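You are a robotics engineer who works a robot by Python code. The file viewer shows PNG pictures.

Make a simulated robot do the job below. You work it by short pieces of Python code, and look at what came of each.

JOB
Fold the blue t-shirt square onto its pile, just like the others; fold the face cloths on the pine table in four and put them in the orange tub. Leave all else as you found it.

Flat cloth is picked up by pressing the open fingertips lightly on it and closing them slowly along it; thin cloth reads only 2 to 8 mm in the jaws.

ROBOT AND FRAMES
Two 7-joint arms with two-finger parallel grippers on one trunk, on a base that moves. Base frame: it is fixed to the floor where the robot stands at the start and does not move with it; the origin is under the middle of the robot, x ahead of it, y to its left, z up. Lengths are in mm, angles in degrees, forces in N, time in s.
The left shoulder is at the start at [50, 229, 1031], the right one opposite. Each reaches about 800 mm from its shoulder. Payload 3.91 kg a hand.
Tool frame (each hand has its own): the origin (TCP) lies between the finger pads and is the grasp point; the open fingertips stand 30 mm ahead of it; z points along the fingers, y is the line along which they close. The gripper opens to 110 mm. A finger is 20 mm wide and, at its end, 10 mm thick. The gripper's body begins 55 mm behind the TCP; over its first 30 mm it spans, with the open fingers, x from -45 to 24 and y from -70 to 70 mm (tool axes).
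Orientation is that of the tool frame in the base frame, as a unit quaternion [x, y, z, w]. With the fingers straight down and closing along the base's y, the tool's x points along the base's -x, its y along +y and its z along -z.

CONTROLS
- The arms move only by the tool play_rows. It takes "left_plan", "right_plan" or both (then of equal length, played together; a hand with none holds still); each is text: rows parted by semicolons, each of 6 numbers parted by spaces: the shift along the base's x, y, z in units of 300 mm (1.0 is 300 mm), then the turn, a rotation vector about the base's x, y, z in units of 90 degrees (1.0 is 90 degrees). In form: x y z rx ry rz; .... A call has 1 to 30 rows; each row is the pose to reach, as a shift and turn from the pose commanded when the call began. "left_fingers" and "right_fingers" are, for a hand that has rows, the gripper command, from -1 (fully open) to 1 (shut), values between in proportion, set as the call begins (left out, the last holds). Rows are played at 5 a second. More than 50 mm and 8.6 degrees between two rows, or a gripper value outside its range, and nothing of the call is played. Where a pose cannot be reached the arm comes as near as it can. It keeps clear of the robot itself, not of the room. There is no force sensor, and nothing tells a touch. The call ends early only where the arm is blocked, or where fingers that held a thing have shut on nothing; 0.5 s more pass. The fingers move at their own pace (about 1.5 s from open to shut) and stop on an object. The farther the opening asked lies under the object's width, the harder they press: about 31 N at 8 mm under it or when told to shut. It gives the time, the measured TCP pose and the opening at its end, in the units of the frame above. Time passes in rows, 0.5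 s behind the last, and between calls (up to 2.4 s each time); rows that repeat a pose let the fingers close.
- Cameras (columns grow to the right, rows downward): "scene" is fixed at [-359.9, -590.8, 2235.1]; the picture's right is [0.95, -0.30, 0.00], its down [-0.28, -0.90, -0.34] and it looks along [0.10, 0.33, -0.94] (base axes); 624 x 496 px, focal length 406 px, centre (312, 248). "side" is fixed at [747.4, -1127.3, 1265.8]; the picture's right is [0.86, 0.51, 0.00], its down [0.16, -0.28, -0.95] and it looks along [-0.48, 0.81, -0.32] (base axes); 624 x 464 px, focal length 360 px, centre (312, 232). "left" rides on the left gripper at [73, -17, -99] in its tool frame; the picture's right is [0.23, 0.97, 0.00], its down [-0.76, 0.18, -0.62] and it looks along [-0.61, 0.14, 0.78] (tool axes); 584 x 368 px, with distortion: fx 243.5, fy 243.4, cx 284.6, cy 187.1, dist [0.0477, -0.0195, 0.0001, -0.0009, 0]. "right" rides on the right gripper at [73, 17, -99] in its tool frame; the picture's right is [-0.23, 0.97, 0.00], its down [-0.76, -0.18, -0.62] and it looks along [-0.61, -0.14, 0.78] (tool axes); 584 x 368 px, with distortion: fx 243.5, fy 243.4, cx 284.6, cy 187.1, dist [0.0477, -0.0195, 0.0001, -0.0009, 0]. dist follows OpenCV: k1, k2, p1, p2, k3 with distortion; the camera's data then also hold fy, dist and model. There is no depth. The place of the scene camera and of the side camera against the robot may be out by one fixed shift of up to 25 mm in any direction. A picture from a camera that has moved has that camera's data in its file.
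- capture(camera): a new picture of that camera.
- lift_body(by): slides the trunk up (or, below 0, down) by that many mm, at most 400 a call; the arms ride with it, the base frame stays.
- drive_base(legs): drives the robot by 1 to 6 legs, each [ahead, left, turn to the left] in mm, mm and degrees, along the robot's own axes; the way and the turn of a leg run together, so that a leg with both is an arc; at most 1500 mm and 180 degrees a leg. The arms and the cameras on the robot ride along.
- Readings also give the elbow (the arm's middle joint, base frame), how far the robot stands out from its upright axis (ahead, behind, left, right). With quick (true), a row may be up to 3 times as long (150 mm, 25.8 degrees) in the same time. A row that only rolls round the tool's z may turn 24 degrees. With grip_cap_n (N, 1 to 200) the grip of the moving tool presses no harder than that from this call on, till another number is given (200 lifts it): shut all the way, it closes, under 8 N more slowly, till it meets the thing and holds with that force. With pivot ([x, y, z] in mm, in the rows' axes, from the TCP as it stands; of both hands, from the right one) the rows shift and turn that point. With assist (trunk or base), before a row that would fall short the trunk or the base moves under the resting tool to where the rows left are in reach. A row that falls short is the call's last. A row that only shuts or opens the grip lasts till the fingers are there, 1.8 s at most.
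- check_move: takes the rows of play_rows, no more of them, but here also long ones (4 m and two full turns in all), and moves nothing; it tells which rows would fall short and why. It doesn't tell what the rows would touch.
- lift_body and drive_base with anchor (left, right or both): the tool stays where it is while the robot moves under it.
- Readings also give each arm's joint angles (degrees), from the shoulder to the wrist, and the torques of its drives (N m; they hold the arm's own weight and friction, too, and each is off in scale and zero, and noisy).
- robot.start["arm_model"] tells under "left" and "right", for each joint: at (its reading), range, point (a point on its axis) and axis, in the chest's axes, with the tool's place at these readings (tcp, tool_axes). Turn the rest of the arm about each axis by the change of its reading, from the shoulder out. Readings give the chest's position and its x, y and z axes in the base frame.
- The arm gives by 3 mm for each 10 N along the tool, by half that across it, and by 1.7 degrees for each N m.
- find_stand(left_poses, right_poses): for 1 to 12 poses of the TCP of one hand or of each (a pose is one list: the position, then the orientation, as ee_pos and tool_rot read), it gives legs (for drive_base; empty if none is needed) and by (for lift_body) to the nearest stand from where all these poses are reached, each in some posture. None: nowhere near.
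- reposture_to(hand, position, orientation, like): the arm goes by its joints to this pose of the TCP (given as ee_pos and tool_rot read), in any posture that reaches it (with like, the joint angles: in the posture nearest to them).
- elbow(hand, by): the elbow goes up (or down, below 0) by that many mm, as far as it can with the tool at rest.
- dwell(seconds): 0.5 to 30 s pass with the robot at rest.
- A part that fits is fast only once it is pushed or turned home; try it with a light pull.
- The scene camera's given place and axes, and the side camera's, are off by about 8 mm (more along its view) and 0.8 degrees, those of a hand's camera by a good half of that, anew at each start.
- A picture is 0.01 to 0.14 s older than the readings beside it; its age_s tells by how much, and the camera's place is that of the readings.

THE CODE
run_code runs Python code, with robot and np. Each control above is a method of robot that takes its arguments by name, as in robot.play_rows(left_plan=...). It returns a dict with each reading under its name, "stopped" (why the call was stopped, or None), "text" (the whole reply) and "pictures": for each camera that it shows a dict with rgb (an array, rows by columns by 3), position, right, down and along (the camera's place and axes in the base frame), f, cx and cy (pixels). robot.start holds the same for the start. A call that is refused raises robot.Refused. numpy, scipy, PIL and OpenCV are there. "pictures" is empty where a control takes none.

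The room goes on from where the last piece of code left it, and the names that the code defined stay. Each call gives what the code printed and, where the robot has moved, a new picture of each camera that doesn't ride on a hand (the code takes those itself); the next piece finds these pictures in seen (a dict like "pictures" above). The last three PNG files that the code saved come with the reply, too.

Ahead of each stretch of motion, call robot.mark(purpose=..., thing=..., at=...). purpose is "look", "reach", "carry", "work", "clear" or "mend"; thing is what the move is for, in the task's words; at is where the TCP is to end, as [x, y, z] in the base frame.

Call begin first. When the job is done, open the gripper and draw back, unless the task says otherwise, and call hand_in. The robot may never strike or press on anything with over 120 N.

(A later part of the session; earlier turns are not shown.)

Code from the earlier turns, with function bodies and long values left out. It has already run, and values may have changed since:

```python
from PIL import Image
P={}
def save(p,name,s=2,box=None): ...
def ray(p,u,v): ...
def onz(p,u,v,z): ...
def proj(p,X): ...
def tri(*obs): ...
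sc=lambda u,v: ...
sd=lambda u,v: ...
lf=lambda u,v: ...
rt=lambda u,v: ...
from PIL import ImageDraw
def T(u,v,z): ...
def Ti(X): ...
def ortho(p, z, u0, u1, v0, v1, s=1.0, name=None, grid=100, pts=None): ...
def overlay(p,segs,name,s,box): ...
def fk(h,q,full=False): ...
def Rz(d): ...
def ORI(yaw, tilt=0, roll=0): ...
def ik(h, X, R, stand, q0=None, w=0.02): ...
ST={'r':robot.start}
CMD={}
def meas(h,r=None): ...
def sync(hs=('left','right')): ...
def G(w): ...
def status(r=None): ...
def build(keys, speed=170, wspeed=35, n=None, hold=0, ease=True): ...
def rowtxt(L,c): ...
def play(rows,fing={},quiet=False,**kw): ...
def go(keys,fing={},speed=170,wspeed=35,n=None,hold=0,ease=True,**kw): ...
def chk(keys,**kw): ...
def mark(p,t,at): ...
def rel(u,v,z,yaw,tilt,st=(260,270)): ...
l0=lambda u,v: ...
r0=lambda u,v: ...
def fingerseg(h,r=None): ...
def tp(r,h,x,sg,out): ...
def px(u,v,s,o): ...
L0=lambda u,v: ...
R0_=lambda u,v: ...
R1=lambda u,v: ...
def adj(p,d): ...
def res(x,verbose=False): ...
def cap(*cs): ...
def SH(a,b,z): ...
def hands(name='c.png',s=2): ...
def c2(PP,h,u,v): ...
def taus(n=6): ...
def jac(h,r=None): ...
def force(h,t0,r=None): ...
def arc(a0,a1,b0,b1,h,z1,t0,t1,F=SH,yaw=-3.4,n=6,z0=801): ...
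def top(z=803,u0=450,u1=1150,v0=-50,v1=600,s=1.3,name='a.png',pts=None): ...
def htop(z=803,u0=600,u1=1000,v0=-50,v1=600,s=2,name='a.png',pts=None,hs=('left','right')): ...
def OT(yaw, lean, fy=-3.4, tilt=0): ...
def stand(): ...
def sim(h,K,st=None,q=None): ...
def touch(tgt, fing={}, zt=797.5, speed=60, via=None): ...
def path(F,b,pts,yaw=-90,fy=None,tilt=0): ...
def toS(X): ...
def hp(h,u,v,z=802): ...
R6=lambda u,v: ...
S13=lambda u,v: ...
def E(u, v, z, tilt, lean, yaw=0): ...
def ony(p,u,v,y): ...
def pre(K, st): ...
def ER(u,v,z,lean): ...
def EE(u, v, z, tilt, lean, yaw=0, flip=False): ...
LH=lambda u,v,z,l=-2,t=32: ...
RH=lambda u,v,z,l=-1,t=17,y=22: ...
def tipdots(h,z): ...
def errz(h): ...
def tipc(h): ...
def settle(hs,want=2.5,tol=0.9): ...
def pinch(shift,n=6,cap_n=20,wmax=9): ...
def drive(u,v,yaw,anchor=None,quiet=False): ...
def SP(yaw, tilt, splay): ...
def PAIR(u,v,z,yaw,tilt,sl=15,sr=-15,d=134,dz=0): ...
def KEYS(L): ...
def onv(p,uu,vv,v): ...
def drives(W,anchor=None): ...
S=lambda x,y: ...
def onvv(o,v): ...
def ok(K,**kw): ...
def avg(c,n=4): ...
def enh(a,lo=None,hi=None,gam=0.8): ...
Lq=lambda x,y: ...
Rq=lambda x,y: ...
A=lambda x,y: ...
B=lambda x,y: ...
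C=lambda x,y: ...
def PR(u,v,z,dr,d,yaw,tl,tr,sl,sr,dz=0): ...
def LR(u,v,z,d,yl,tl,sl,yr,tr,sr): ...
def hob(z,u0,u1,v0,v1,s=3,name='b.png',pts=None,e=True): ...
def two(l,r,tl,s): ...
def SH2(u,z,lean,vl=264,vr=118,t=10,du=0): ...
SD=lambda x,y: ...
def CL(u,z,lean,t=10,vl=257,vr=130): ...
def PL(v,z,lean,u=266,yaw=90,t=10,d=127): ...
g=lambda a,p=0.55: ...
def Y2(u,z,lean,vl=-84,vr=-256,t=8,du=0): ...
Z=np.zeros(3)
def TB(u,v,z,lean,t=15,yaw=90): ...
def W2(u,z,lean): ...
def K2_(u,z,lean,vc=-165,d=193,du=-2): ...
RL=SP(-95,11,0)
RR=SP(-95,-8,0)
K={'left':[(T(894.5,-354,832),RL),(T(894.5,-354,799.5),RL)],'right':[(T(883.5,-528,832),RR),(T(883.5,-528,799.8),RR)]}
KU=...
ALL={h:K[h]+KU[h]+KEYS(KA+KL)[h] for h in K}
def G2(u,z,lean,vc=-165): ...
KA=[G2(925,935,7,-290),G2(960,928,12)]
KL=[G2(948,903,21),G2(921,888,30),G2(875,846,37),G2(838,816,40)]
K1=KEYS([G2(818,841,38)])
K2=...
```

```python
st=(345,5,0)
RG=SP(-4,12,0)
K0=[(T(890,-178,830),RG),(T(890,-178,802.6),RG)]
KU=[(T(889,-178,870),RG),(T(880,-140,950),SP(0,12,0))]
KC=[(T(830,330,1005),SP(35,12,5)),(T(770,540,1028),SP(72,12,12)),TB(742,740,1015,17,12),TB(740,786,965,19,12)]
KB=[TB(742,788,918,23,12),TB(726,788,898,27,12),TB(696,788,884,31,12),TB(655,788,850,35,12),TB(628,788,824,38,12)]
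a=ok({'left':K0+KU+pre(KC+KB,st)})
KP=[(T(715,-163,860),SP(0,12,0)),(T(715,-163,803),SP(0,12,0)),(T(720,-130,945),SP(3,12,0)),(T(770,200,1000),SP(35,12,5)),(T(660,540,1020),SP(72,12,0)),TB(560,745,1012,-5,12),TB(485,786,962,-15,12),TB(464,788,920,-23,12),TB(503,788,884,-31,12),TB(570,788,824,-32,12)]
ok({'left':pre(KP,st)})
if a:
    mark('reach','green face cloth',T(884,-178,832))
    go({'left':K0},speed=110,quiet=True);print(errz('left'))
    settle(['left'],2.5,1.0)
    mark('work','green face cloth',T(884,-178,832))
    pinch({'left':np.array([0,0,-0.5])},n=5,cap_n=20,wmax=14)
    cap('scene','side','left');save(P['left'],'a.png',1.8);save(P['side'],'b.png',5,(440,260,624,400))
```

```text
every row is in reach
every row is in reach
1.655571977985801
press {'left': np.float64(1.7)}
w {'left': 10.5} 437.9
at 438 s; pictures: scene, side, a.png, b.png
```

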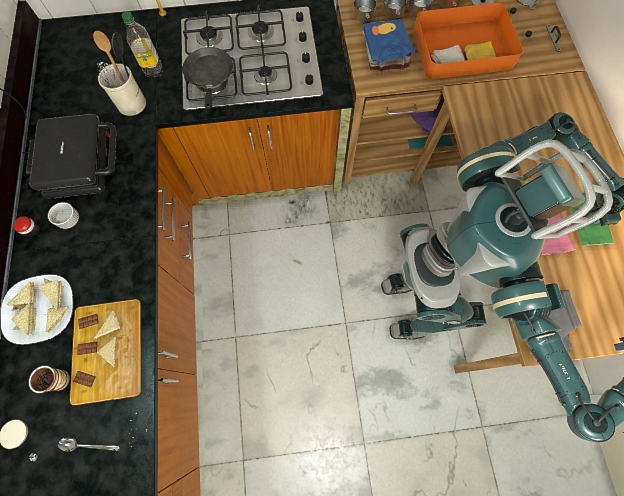

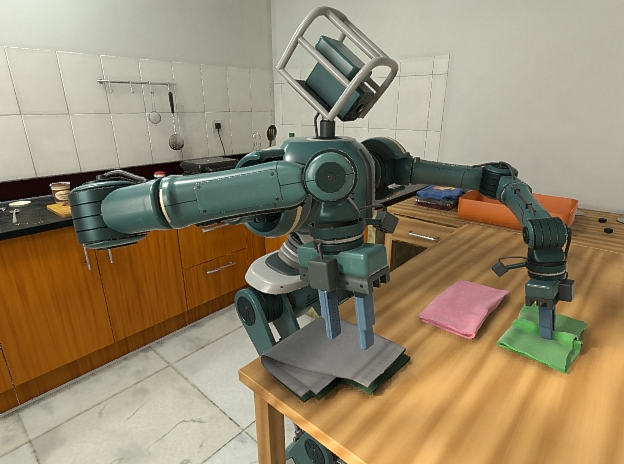

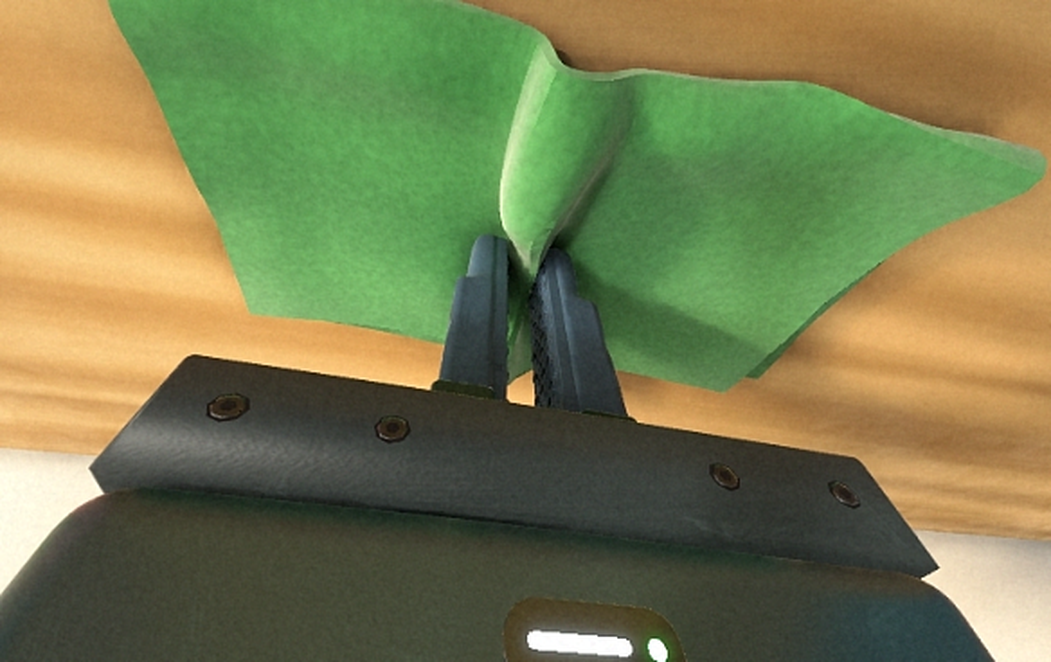

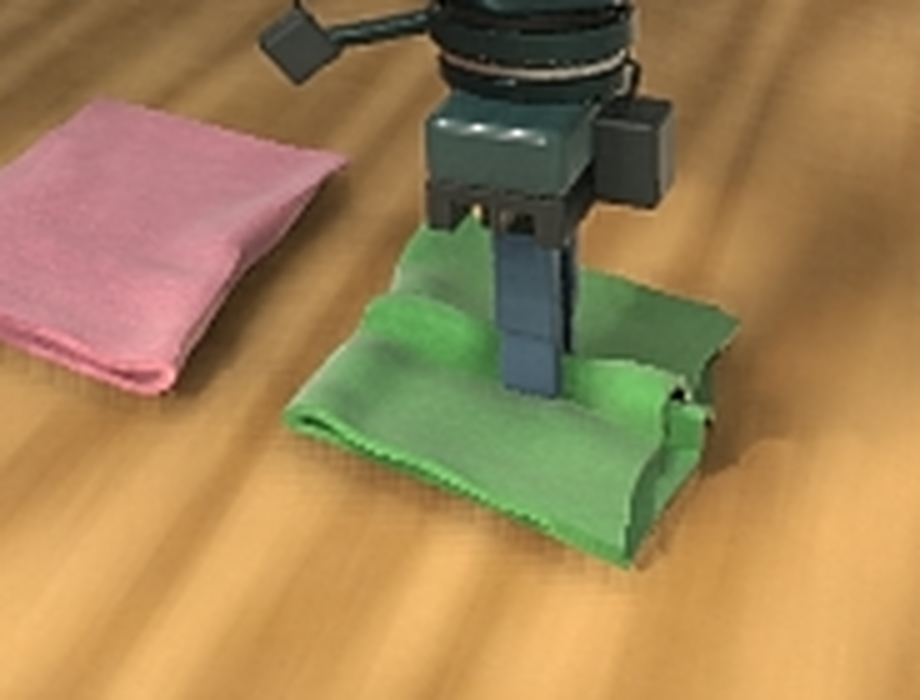

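```python
mark('carry','green face cloth',T(731,781,993))
go({'left':KU},speed=140,quiet=True);print(ST['r']['left_grip_width'])
cap('side');save(P['side'],'c.png',5,(470,220,624,400))
if ST['r']['left_grip_width']>7:
    drives([st])
    if ST['r']['left_grip_width']>7 and ok({'left':KC+KB}):
        go({'left':KC},speed=240,wspeed=45)
    cap('scene','left');save(P['left'],'a.png',2)
    a=ortho(P['left'],805,400,870,540,920,1.6,None,50);b=ortho(P['left'],888,400,870,540,920,1.6,None,50)
    Image.fromarray(np.hstack([np.array(a),np.array(b)])).save('b.png')
```

```text
9.2
t 444.1 stopped None base [342.1, -63.5, -10.9] chest [ 348.4    2.2 1088.1]
left tcp [877.7 137.4 979. ] tip [884.1 137.4 949.7] err [0. 0. 0.] ang 0.0 w 9.2 q [100.7, 33.0, -91.1, 91.3, 88.7, -88.1, 58.6] tau [14.08, 0.05, 6.62, -1.59, -0.13, -0.02, -0.14] elb [ 665.1  382.9 1138.1]
right tcp [ 718.  -361.5  994.1] tip [ 723.2 -361.4  964.6] err [0. 0. 0.] ang 0.0 w 43.5 q [139.7, 82.3, -123.8, 122.2, -82.8, 92.0, -51.5] tau [7.0, -7.39, 4.88, -0.54, 0.09, 0.0, 0.01] elb [ 443.4 -532.3 1125. ]
base [347.9   2.9   0. ] 0.09999999999999964 None
every row is in reach
t 448.6 stopped None base [342.1, -63.2, -10.9] chest [ 348.4    2.7 1088. ]
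left tcp [730.4 780.6 993.4] tip [740.  786.4 965.6] err [0.1 0.5 0.7] ang 0.5 w 8.5 q [107.1, 81.5, -90.4, 41.3, 82.9, -81.0, 47.0] tau [7.0, -3.52, 4.59, 0.89, 0.12, 0.21, -0.12] elb [ 462.3  535.  1107. ]
right tcp [ 718.  -361.   994.2] tip [ 723.2 -360.9  964.7] err [0.  0.5 0.1] ang 0.0 w 43.5 q [139.7, 82.3, -123.8, 122.1, -82.8, 92.0, -51.5] tau [6.61, -7.78, 5.17, -0.31, 0.01, -0.06, 0.14] elb [ 443.4 -532.3 1125. ]
at 449 s; pictures: scene, side, c.png, a.png, b.png
```

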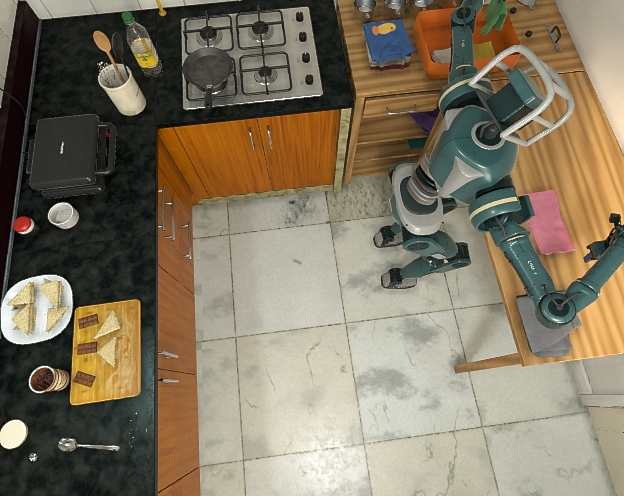

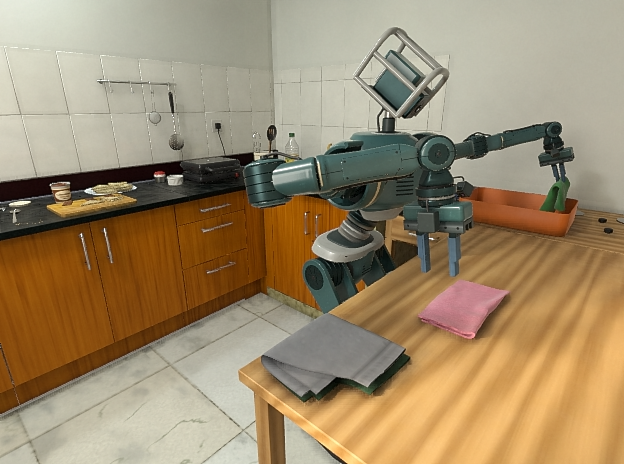

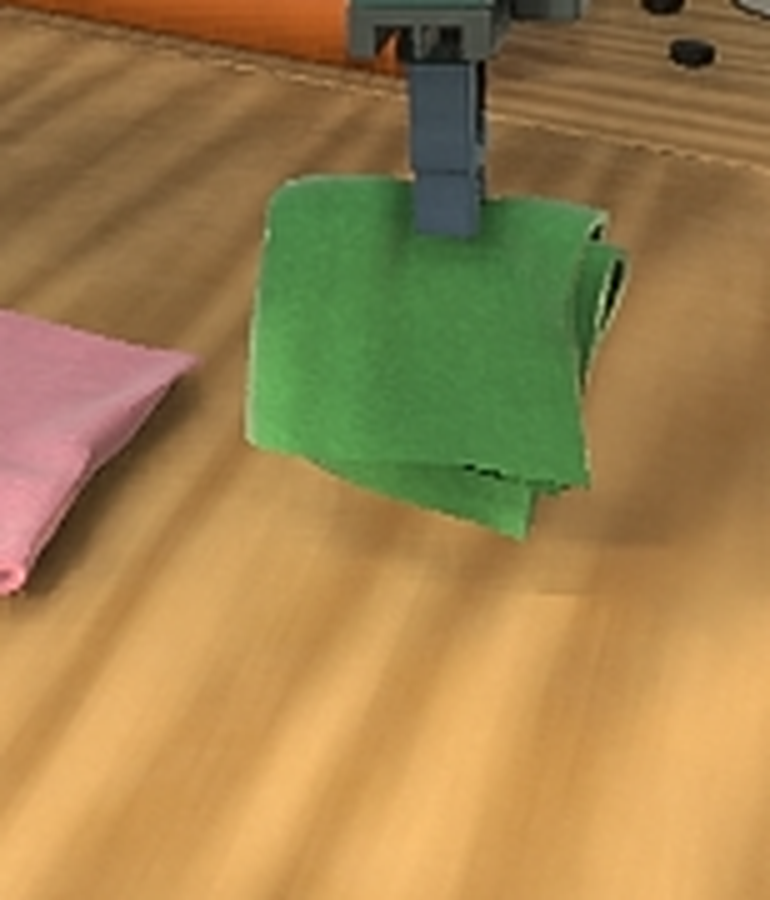

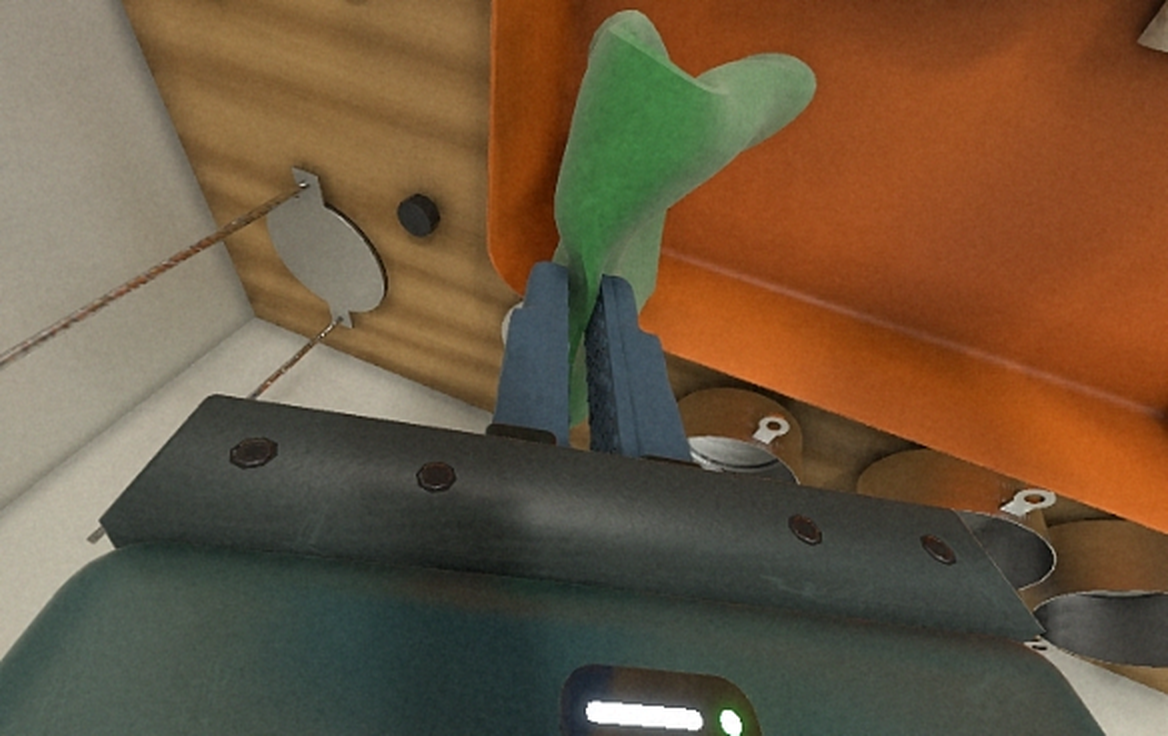

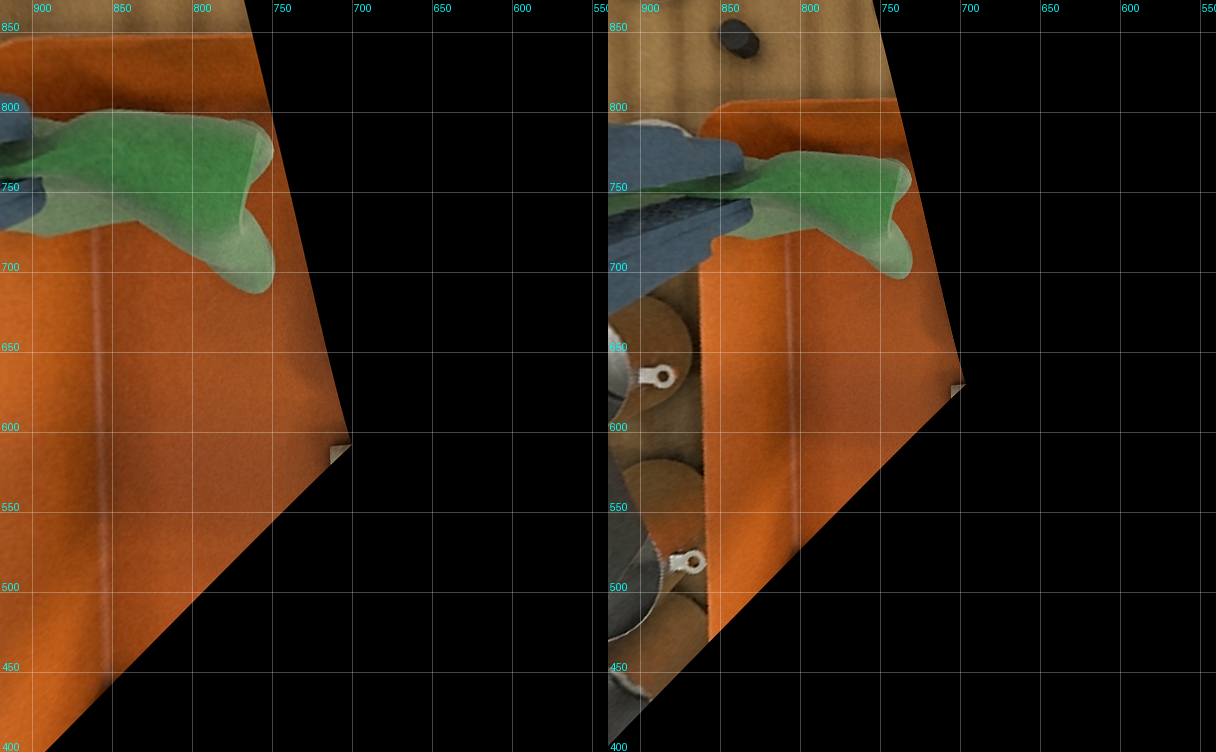

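```python
KB=[TB(744,794,919,23,12),TB(728,794,898,28,12),TB(698,794,884,32,12),TB(657,794,850,36,12),TB(630,794,824,38,12)]
if ok({'left':KB},speed=120):
    mark('carry','green face cloth',T(612,789,847))
    go({'left':KB},speed=120)
cap('scene','side','left');save(P['left'],'a.png',2);save(P['scene'],'b.png',6,(400,0,560,100))
ortho(P['left'],818,500,830,640,900,2.5,'c.png',50);
```

```text
every row is in reach
t 452.3 stopped None base [342.1, -63.2, -10.9] chest [ 348.3    2.7 1088. ]
left tcp [610.7 789.4 846.6] tip [629.2 794.3 823.5] err [-0.8  0.3 -0.5] ang 0.2 w 8.2 q [96.9, 109.7, -112.6, 62.0, 125.5, -44.0, 22.1] tau [0.75, -1.35, 5.88, -1.33, 0.43, 0.14, -0.24] elb [ 313.8  529.5 1070. ]
right tcp [ 717.9 -361.2  994.2] tip [ 723.1 -361.   964.7] err [-0.1  0.4  0.1] ang 0.0 w 43.5 q [139.7, 82.3, -123.8, 122.1, -82.8, 92.0, -51.5] tau [6.94, -7.49, 5.08, -0.2, 0.02, 0.0, 0.08] elb [ 443.4 -532.3 1125. ]
at 452 s; pictures: scene, side, a.png, b.png, c.png
```

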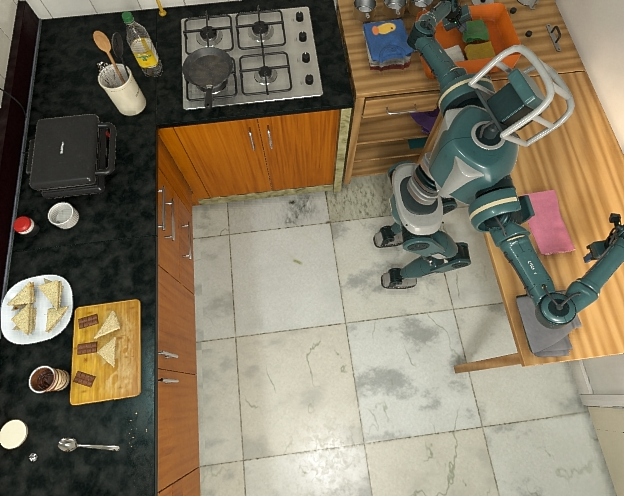

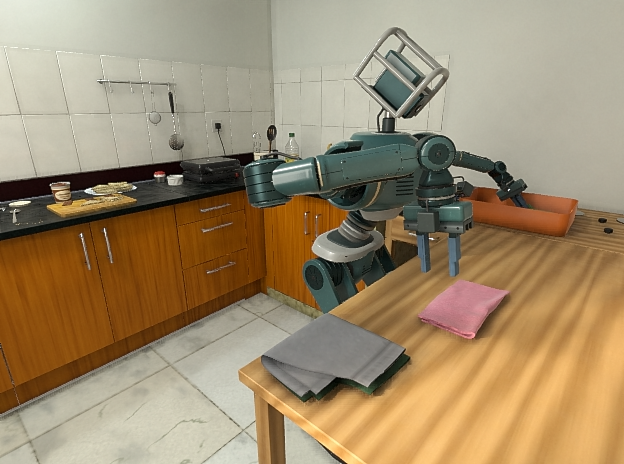

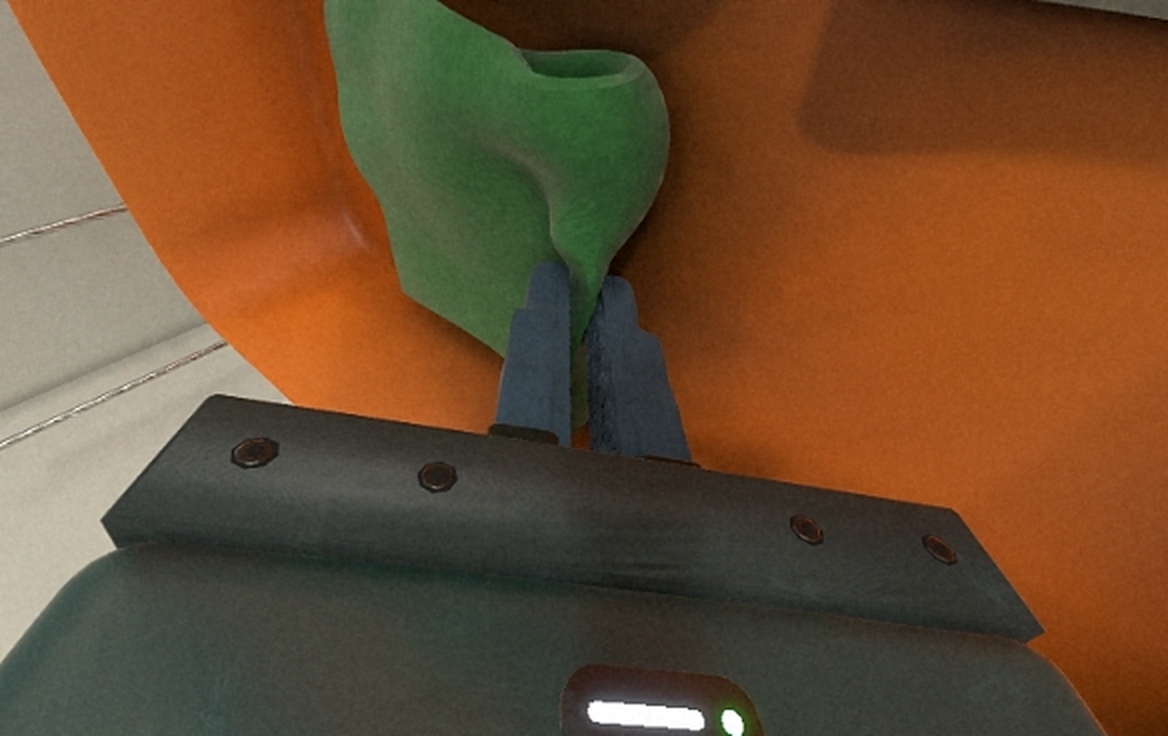

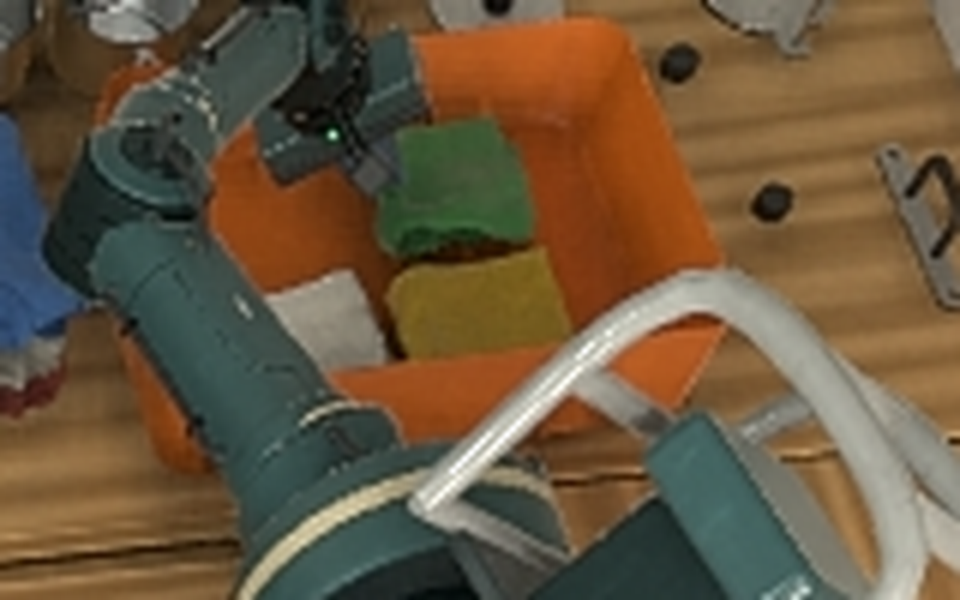

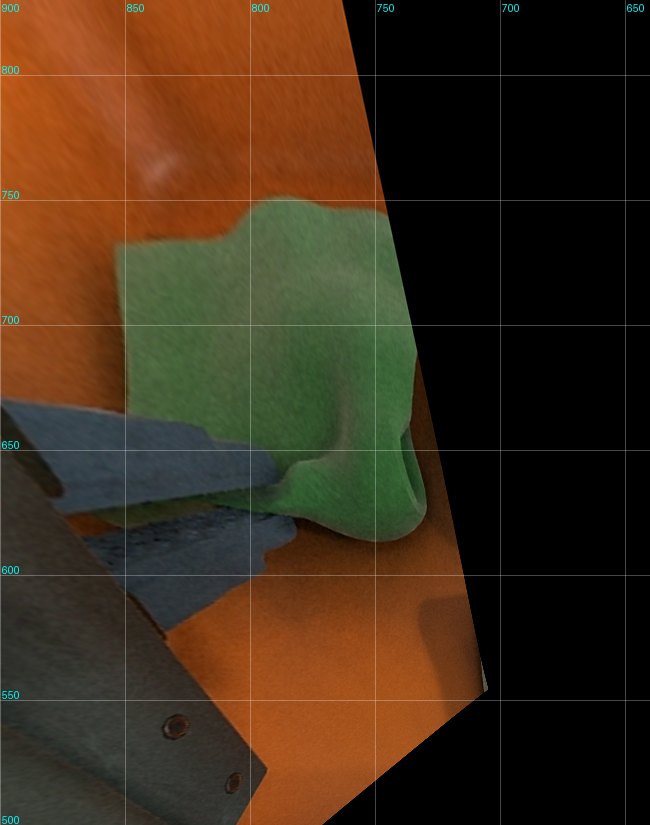

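```python
q=avg('scene',10);save(np.clip((q['rgb']/255)**0.6*1.3,0,1)*255,'b.png',20,(452,12,502,56))
p=avg('left',6);save(np.clip((p['rgb']/255)**0.7*1.3,0,1)*255,'a.png',5,(140,0,380,200))
```

```text
at 452 s; pictures: b.png, a.png
```

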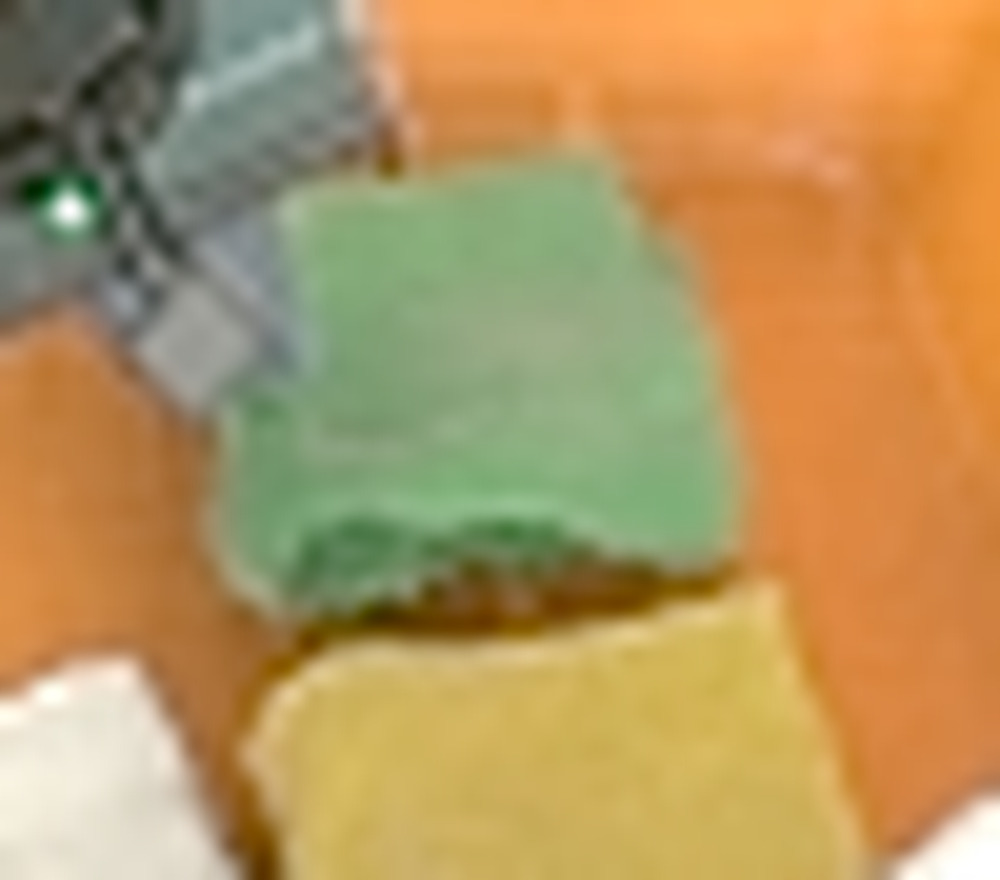

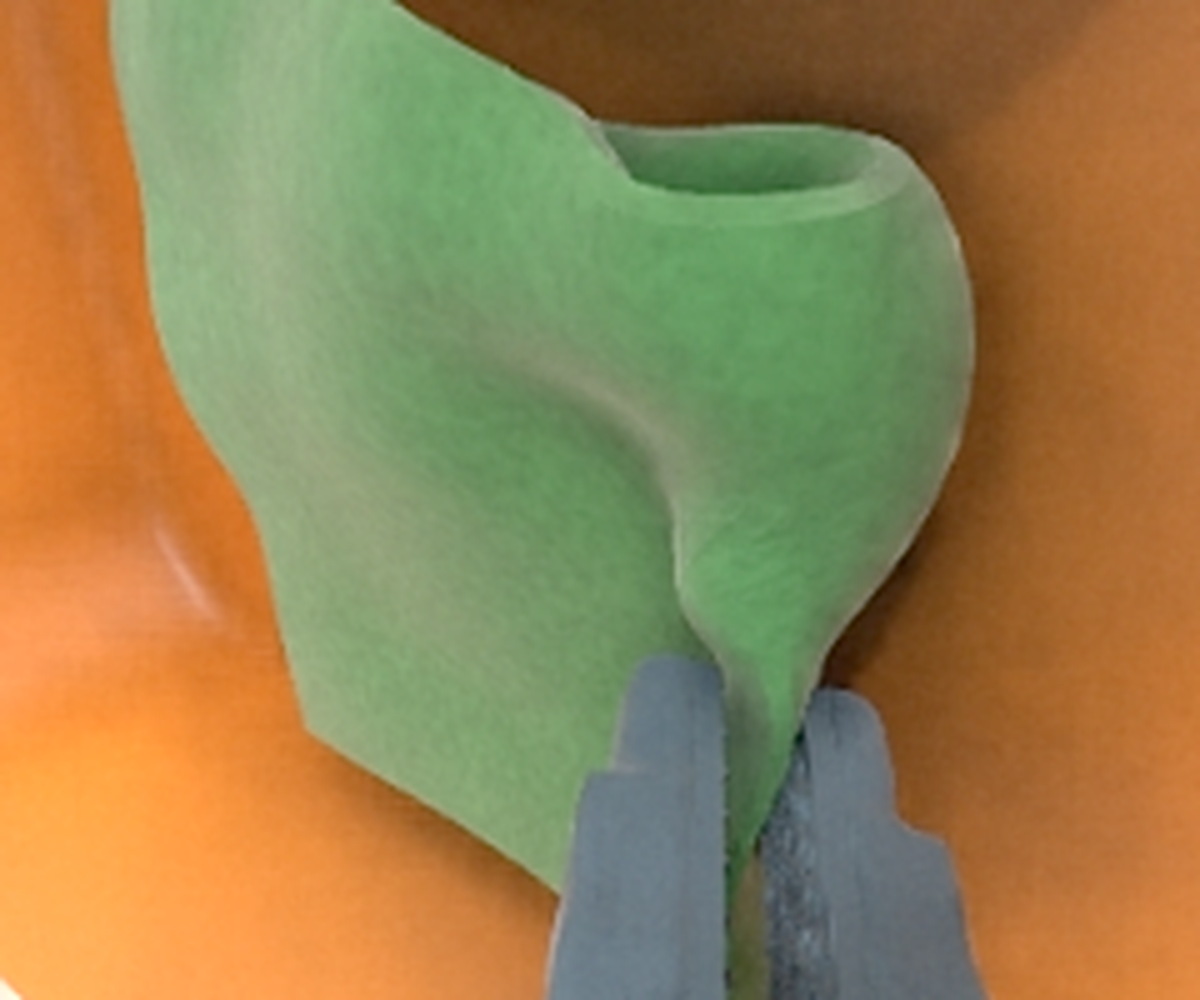

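```python
mark('clear','green face cloth',T(645,745,975))
go({'left':[TB(627,794,826,38,12)]},{'left':30},n=2,quiet=True)
K=[TB(603,792,850,35,11),TB(605,780,895,22,6),TB(650,745,945,6,0,85)]
if ok({'left':K}): go({'left':K},speed=170)
q=avg('scene',6);save(np.clip((q['rgb']/255)**0.6*1.3,0,1)*255,'b.png',12,(420,0,520,70))
p=avg('left',4);save(np.clip((p['rgb']/255)**0.8*1.15,0,1)*255,'a.png',2)
ortho(P['left'],818,500,830,640,900,2.5,'c.png',50);
```

```text
every row is in reach
t 454.9 stopped None base [342.1, -63.3, -10.9] chest [ 348.6    2.4 1090.2]
left tcp [645.9 745.3 975.4] tip [649.  745.1 945.6] err [-1.   0.1  0.6] ang 0.3 w 30.3 q [80.3, 90.2, -62.4, 50.9, 82.7, -99.6, 45.5] tau [4.19, 3.64, 4.61, 0.98, 0.23, 0.03, -0.22] elb [ 417.3  541.5 1097.1]
right tcp [ 718.  -361.   994.2] tip [ 723.2 -360.9  964.7] err [0.  0.5 0.1] ang 0.0 w 43.5 q [139.5, 82.4, -124.0, 122.3, -83.0, 91.7, -51.5] tau [6.61, -7.79, 5.13, -0.64, 0.05, -0.04, 0.07] elb [ 442.9 -532.3 1126.8]
at 455 s; pictures: scene, side, b.png, a.png, c.png
```

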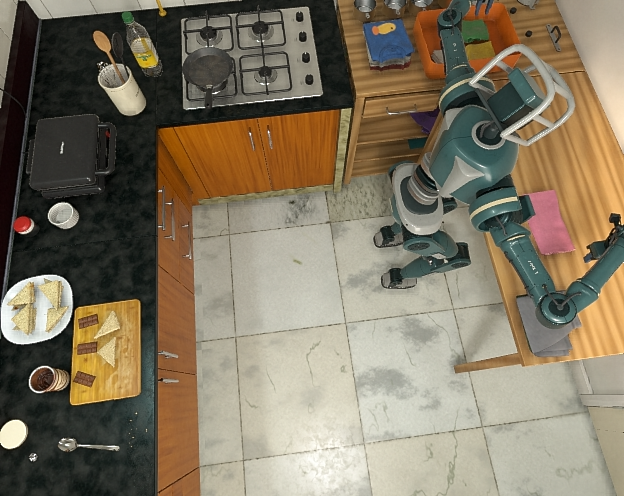

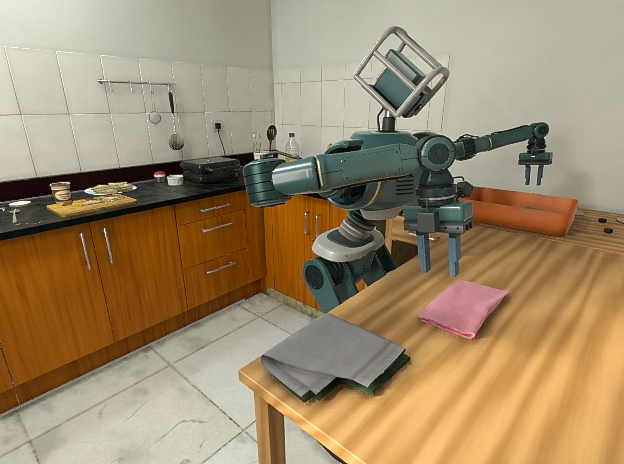

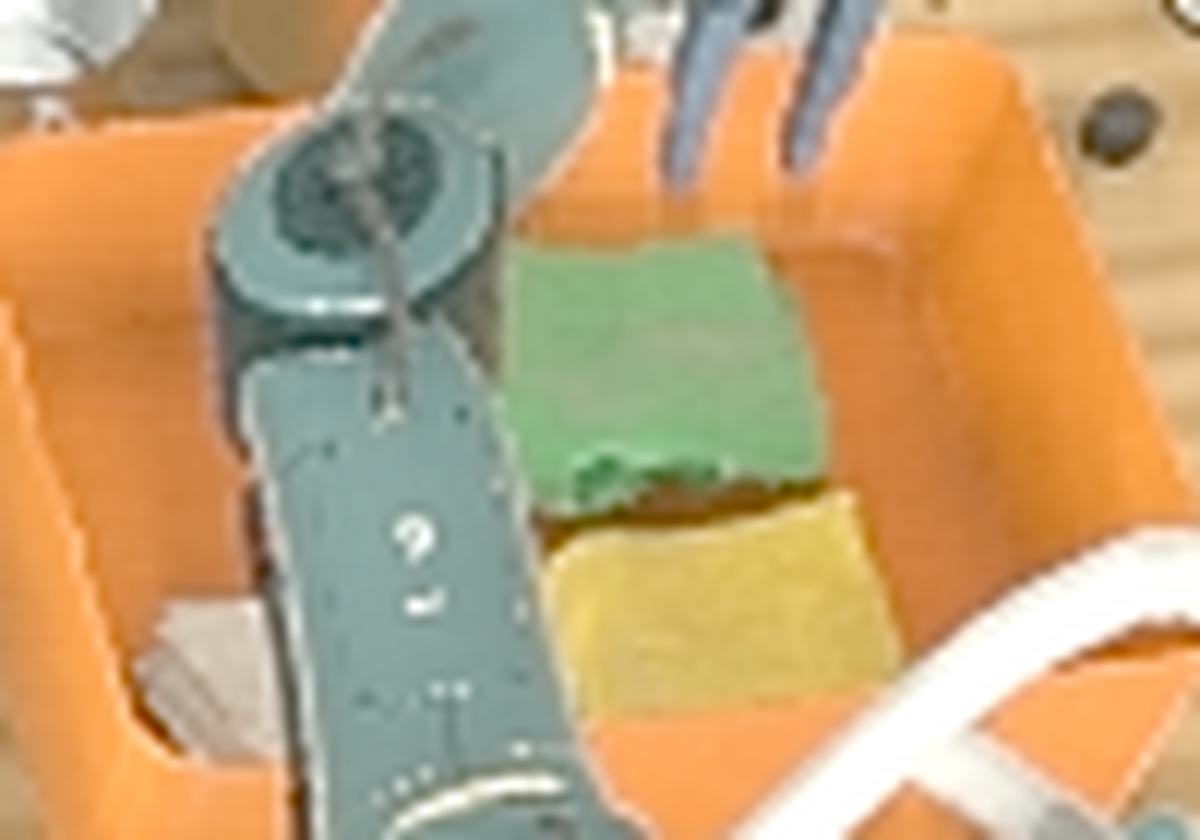

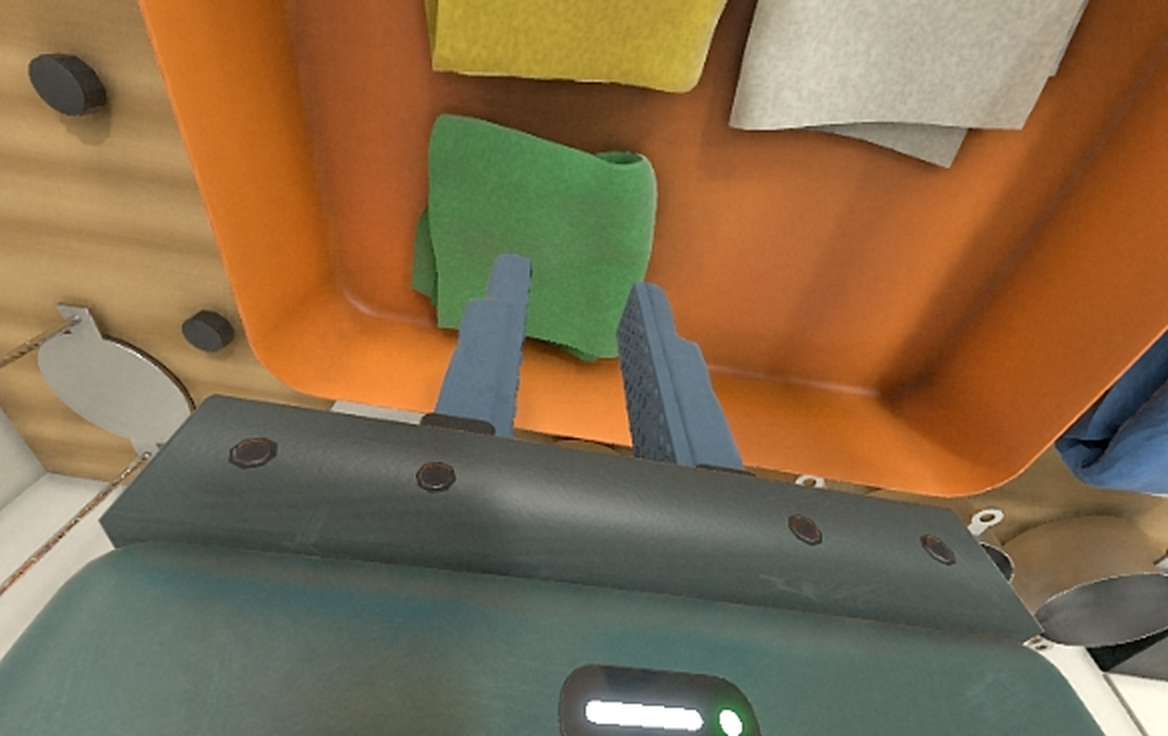

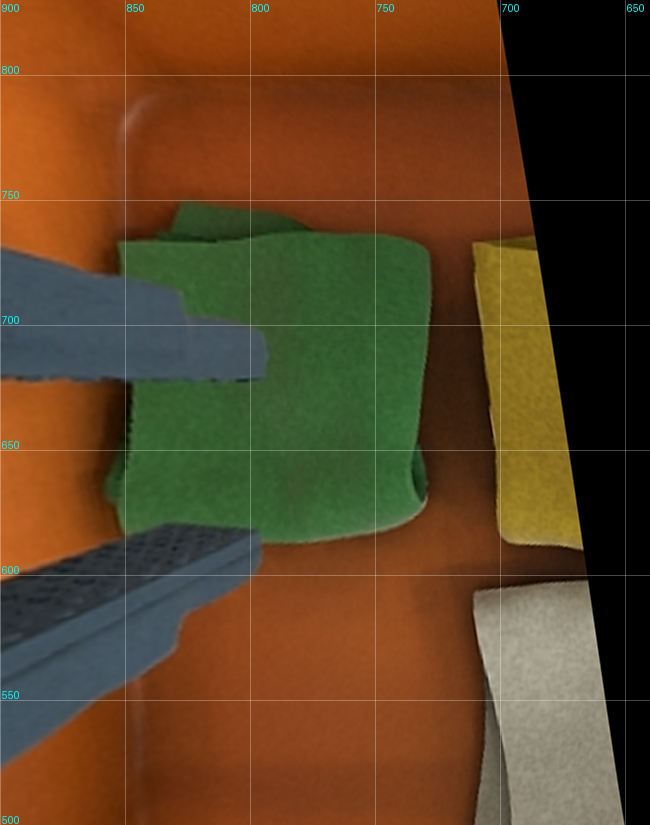

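```python
q=avg('scene',16);p=avg('left',10)
S=22;x0,y0=455,14
im=Image.fromarray((np.clip((q['rgb']/255)**0.7*1.35,0,1)*255).astype(np.uint8)).crop((x0,y0,x0+46,y0+42)).resize((46*S,42*S),Image.BICUBIC)
im0=im.copy();d=ImageDraw.Draw(im)
# silhouettes seen by the hand camera, put at several heights and drawn into the scene picture
edgeG=[(217,62),(225,57.5),(245,61),(270,69),(298,77)];edgeY=[(216,35),(245,37),(300,40),(330,45),(344,46)]
for z,c in((806,'white'),(820,'cyan'),(835,'red')):
    for E in(edgeG,edgeY):
        X=np.array([T(*onz(p,a,b,z)[:3]) for a,b in E]);uv=proj(q,X)
        d.line([((a-x0+.5)*S,(b-y0+.5)*S) for a,b in uv],fill=c,width=2)
Image.fromarray(np.hstack([np.array(im0),np.array(im)])).save('b.png')
save(np.clip((p['rgb']/255)**0.6*1.4,0,1)*255,'a.png',7,(190,20,350,195));print(Ti(p['position']),Ti(q['position']))
```

```text
[ 648.8  670.9 1077.8] [-238.1 -651.3 2215.1]
at 455 s; pictures: a.png
```

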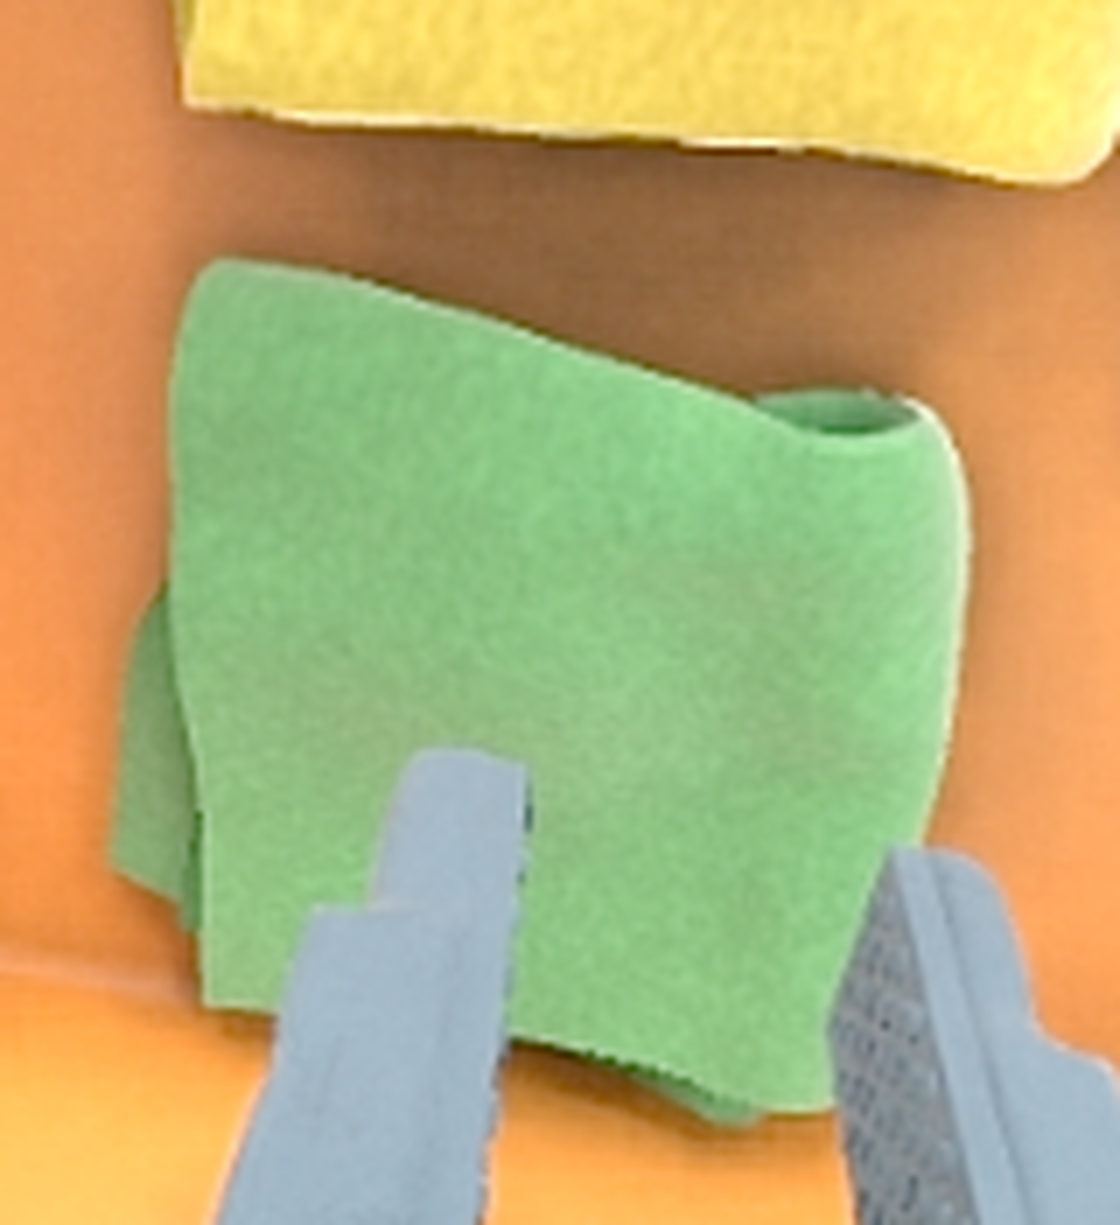

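```python
save(np.hstack([np.array(im0),np.array(im)]),'d.png',0.9)
```

```text
at 455 s; pictures: d.png
```

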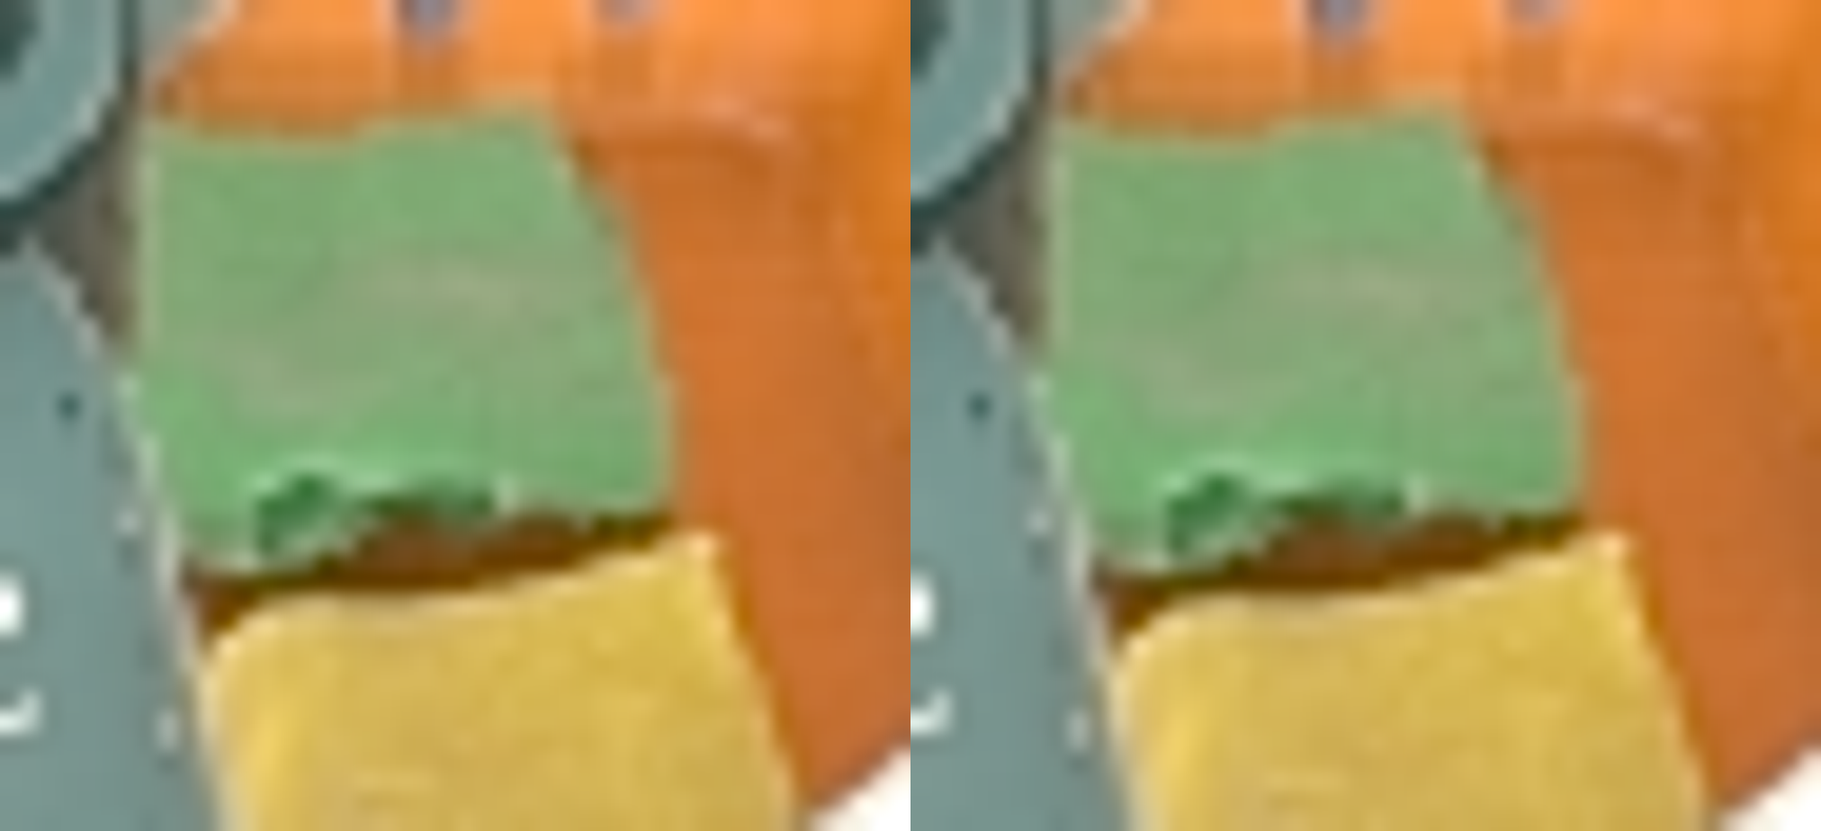

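```python
f=lambda x,y:(x/7+190-.5,y/7+20-.5);g=lambda x,y:(x/19.8+455-.5,y/19.8+14-.5)
for n,a,b in(('yellow corner',f(187,104),g(715,535)),('green near-end corner',f(200,272),g(665,505)),('green loop top',f(850,445),g(300,472)),('green loop bottom',f(850,392),g(300,560)),('green far corner',f(205,1003),g(540,108))):
    X,e=tri((p,*a),(q,*b));print(n,Ti(X),e)
for pt in((300,560),(345,545),(375,522),(430,518),(490,512),(560,520),(640,515)): print(pt,onz(q,*g(*pt),805))
for pt in((300,472),(400,478),(480,475),(560,495)): print(pt,onz(q,*g(*pt),835))
```

```text
yellow corner [731.4 709.9 822.7] [0.3, 0.3]
green near-end corner [733.3 732.8 809.1] [1.0, 1.0]
green loop top [638.9 732.8 829.4] [0.8, 0.8]
green loop bottom [642.  728.3 811.2] [3.9, 3.9]
green far corner [739.3 862.  801.8] [1.5, 1.5]
(300, 560) [776.05904999 594.04393579 805.        ]
(345, 545) [787.69500006 594.92013417 805.        ]
(375, 522) [797.12532874 598.98472971 805.        ]
(430, 518) [809.55476045 596.22206411 805.        ]
(490, 512) [823.33268876 593.64480179 805.        ]
(560, 520) [837.46517635 586.62390996 805.        ]
(640, 515) [855.45630619 582.38148898 805.        ]
(300, 472) [762.88416964 591.87808688 835.        ]
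(400, 478) [783.38606168 583.45852776 835.        ]
(480, 475) [800.77013243 578.77764702 835.        ]
(560, 495) [815.21965676 568.05556841 835.        ]
at 455 s; pictures: none, as the robot has not moved
```

```python
K=[TB(634,772,870,10,6),TB(634,772,835,10,6),TB(634,772,809.5,10,6)]
KU=[TB(655,772,855,14,6),TB(705,772,905,20,6),TB(728,772,940,22,6)]
if ok({'left':K+KU}):
    mark('mend','green face cloth',T(629,769,839))
    go({'left':K},{'left':52},speed=120);print(errz('left'))
    cap('left','scene');save(np.clip((P['left']['rgb']/255)**0.8*1.15,0,1)*255,'a.png',2)
```

```text
every row is in reach
t 456.9 stopped None base [342.1, -63.3, -10.9] chest [ 348.4    1.9 1090.3]
left tcp [628.8 769.  841. ] tip [634.2 772.1 811.7] err [0.  0.1 2.1] ang 0.4 w 52.4 q [66.1, 95.9, -85.4, 55.8, 105.8, -63.9, 47.0] tau [1.89, 6.45, 3.52, -1.18, 0.08, -0.06, -0.16] elb [ 389.6  542.2 1096.9]
right tcp [ 717.8 -361.6  994. ] tip [ 723.  -361.5  964.5] err [-0.2 -0.  -0.1] ang 0.1 w 43.5 q [139.5, 82.4, -124.0, 122.3, -83.0, 91.7, -51.5] tau [7.06, -7.69, 5.15, -0.62, -0.03, 0.01, 0.1] elb [ 442.9 -532.3 1126.8]
2.117613807027851
at 457 s; pictures: scene, side, a.png
```

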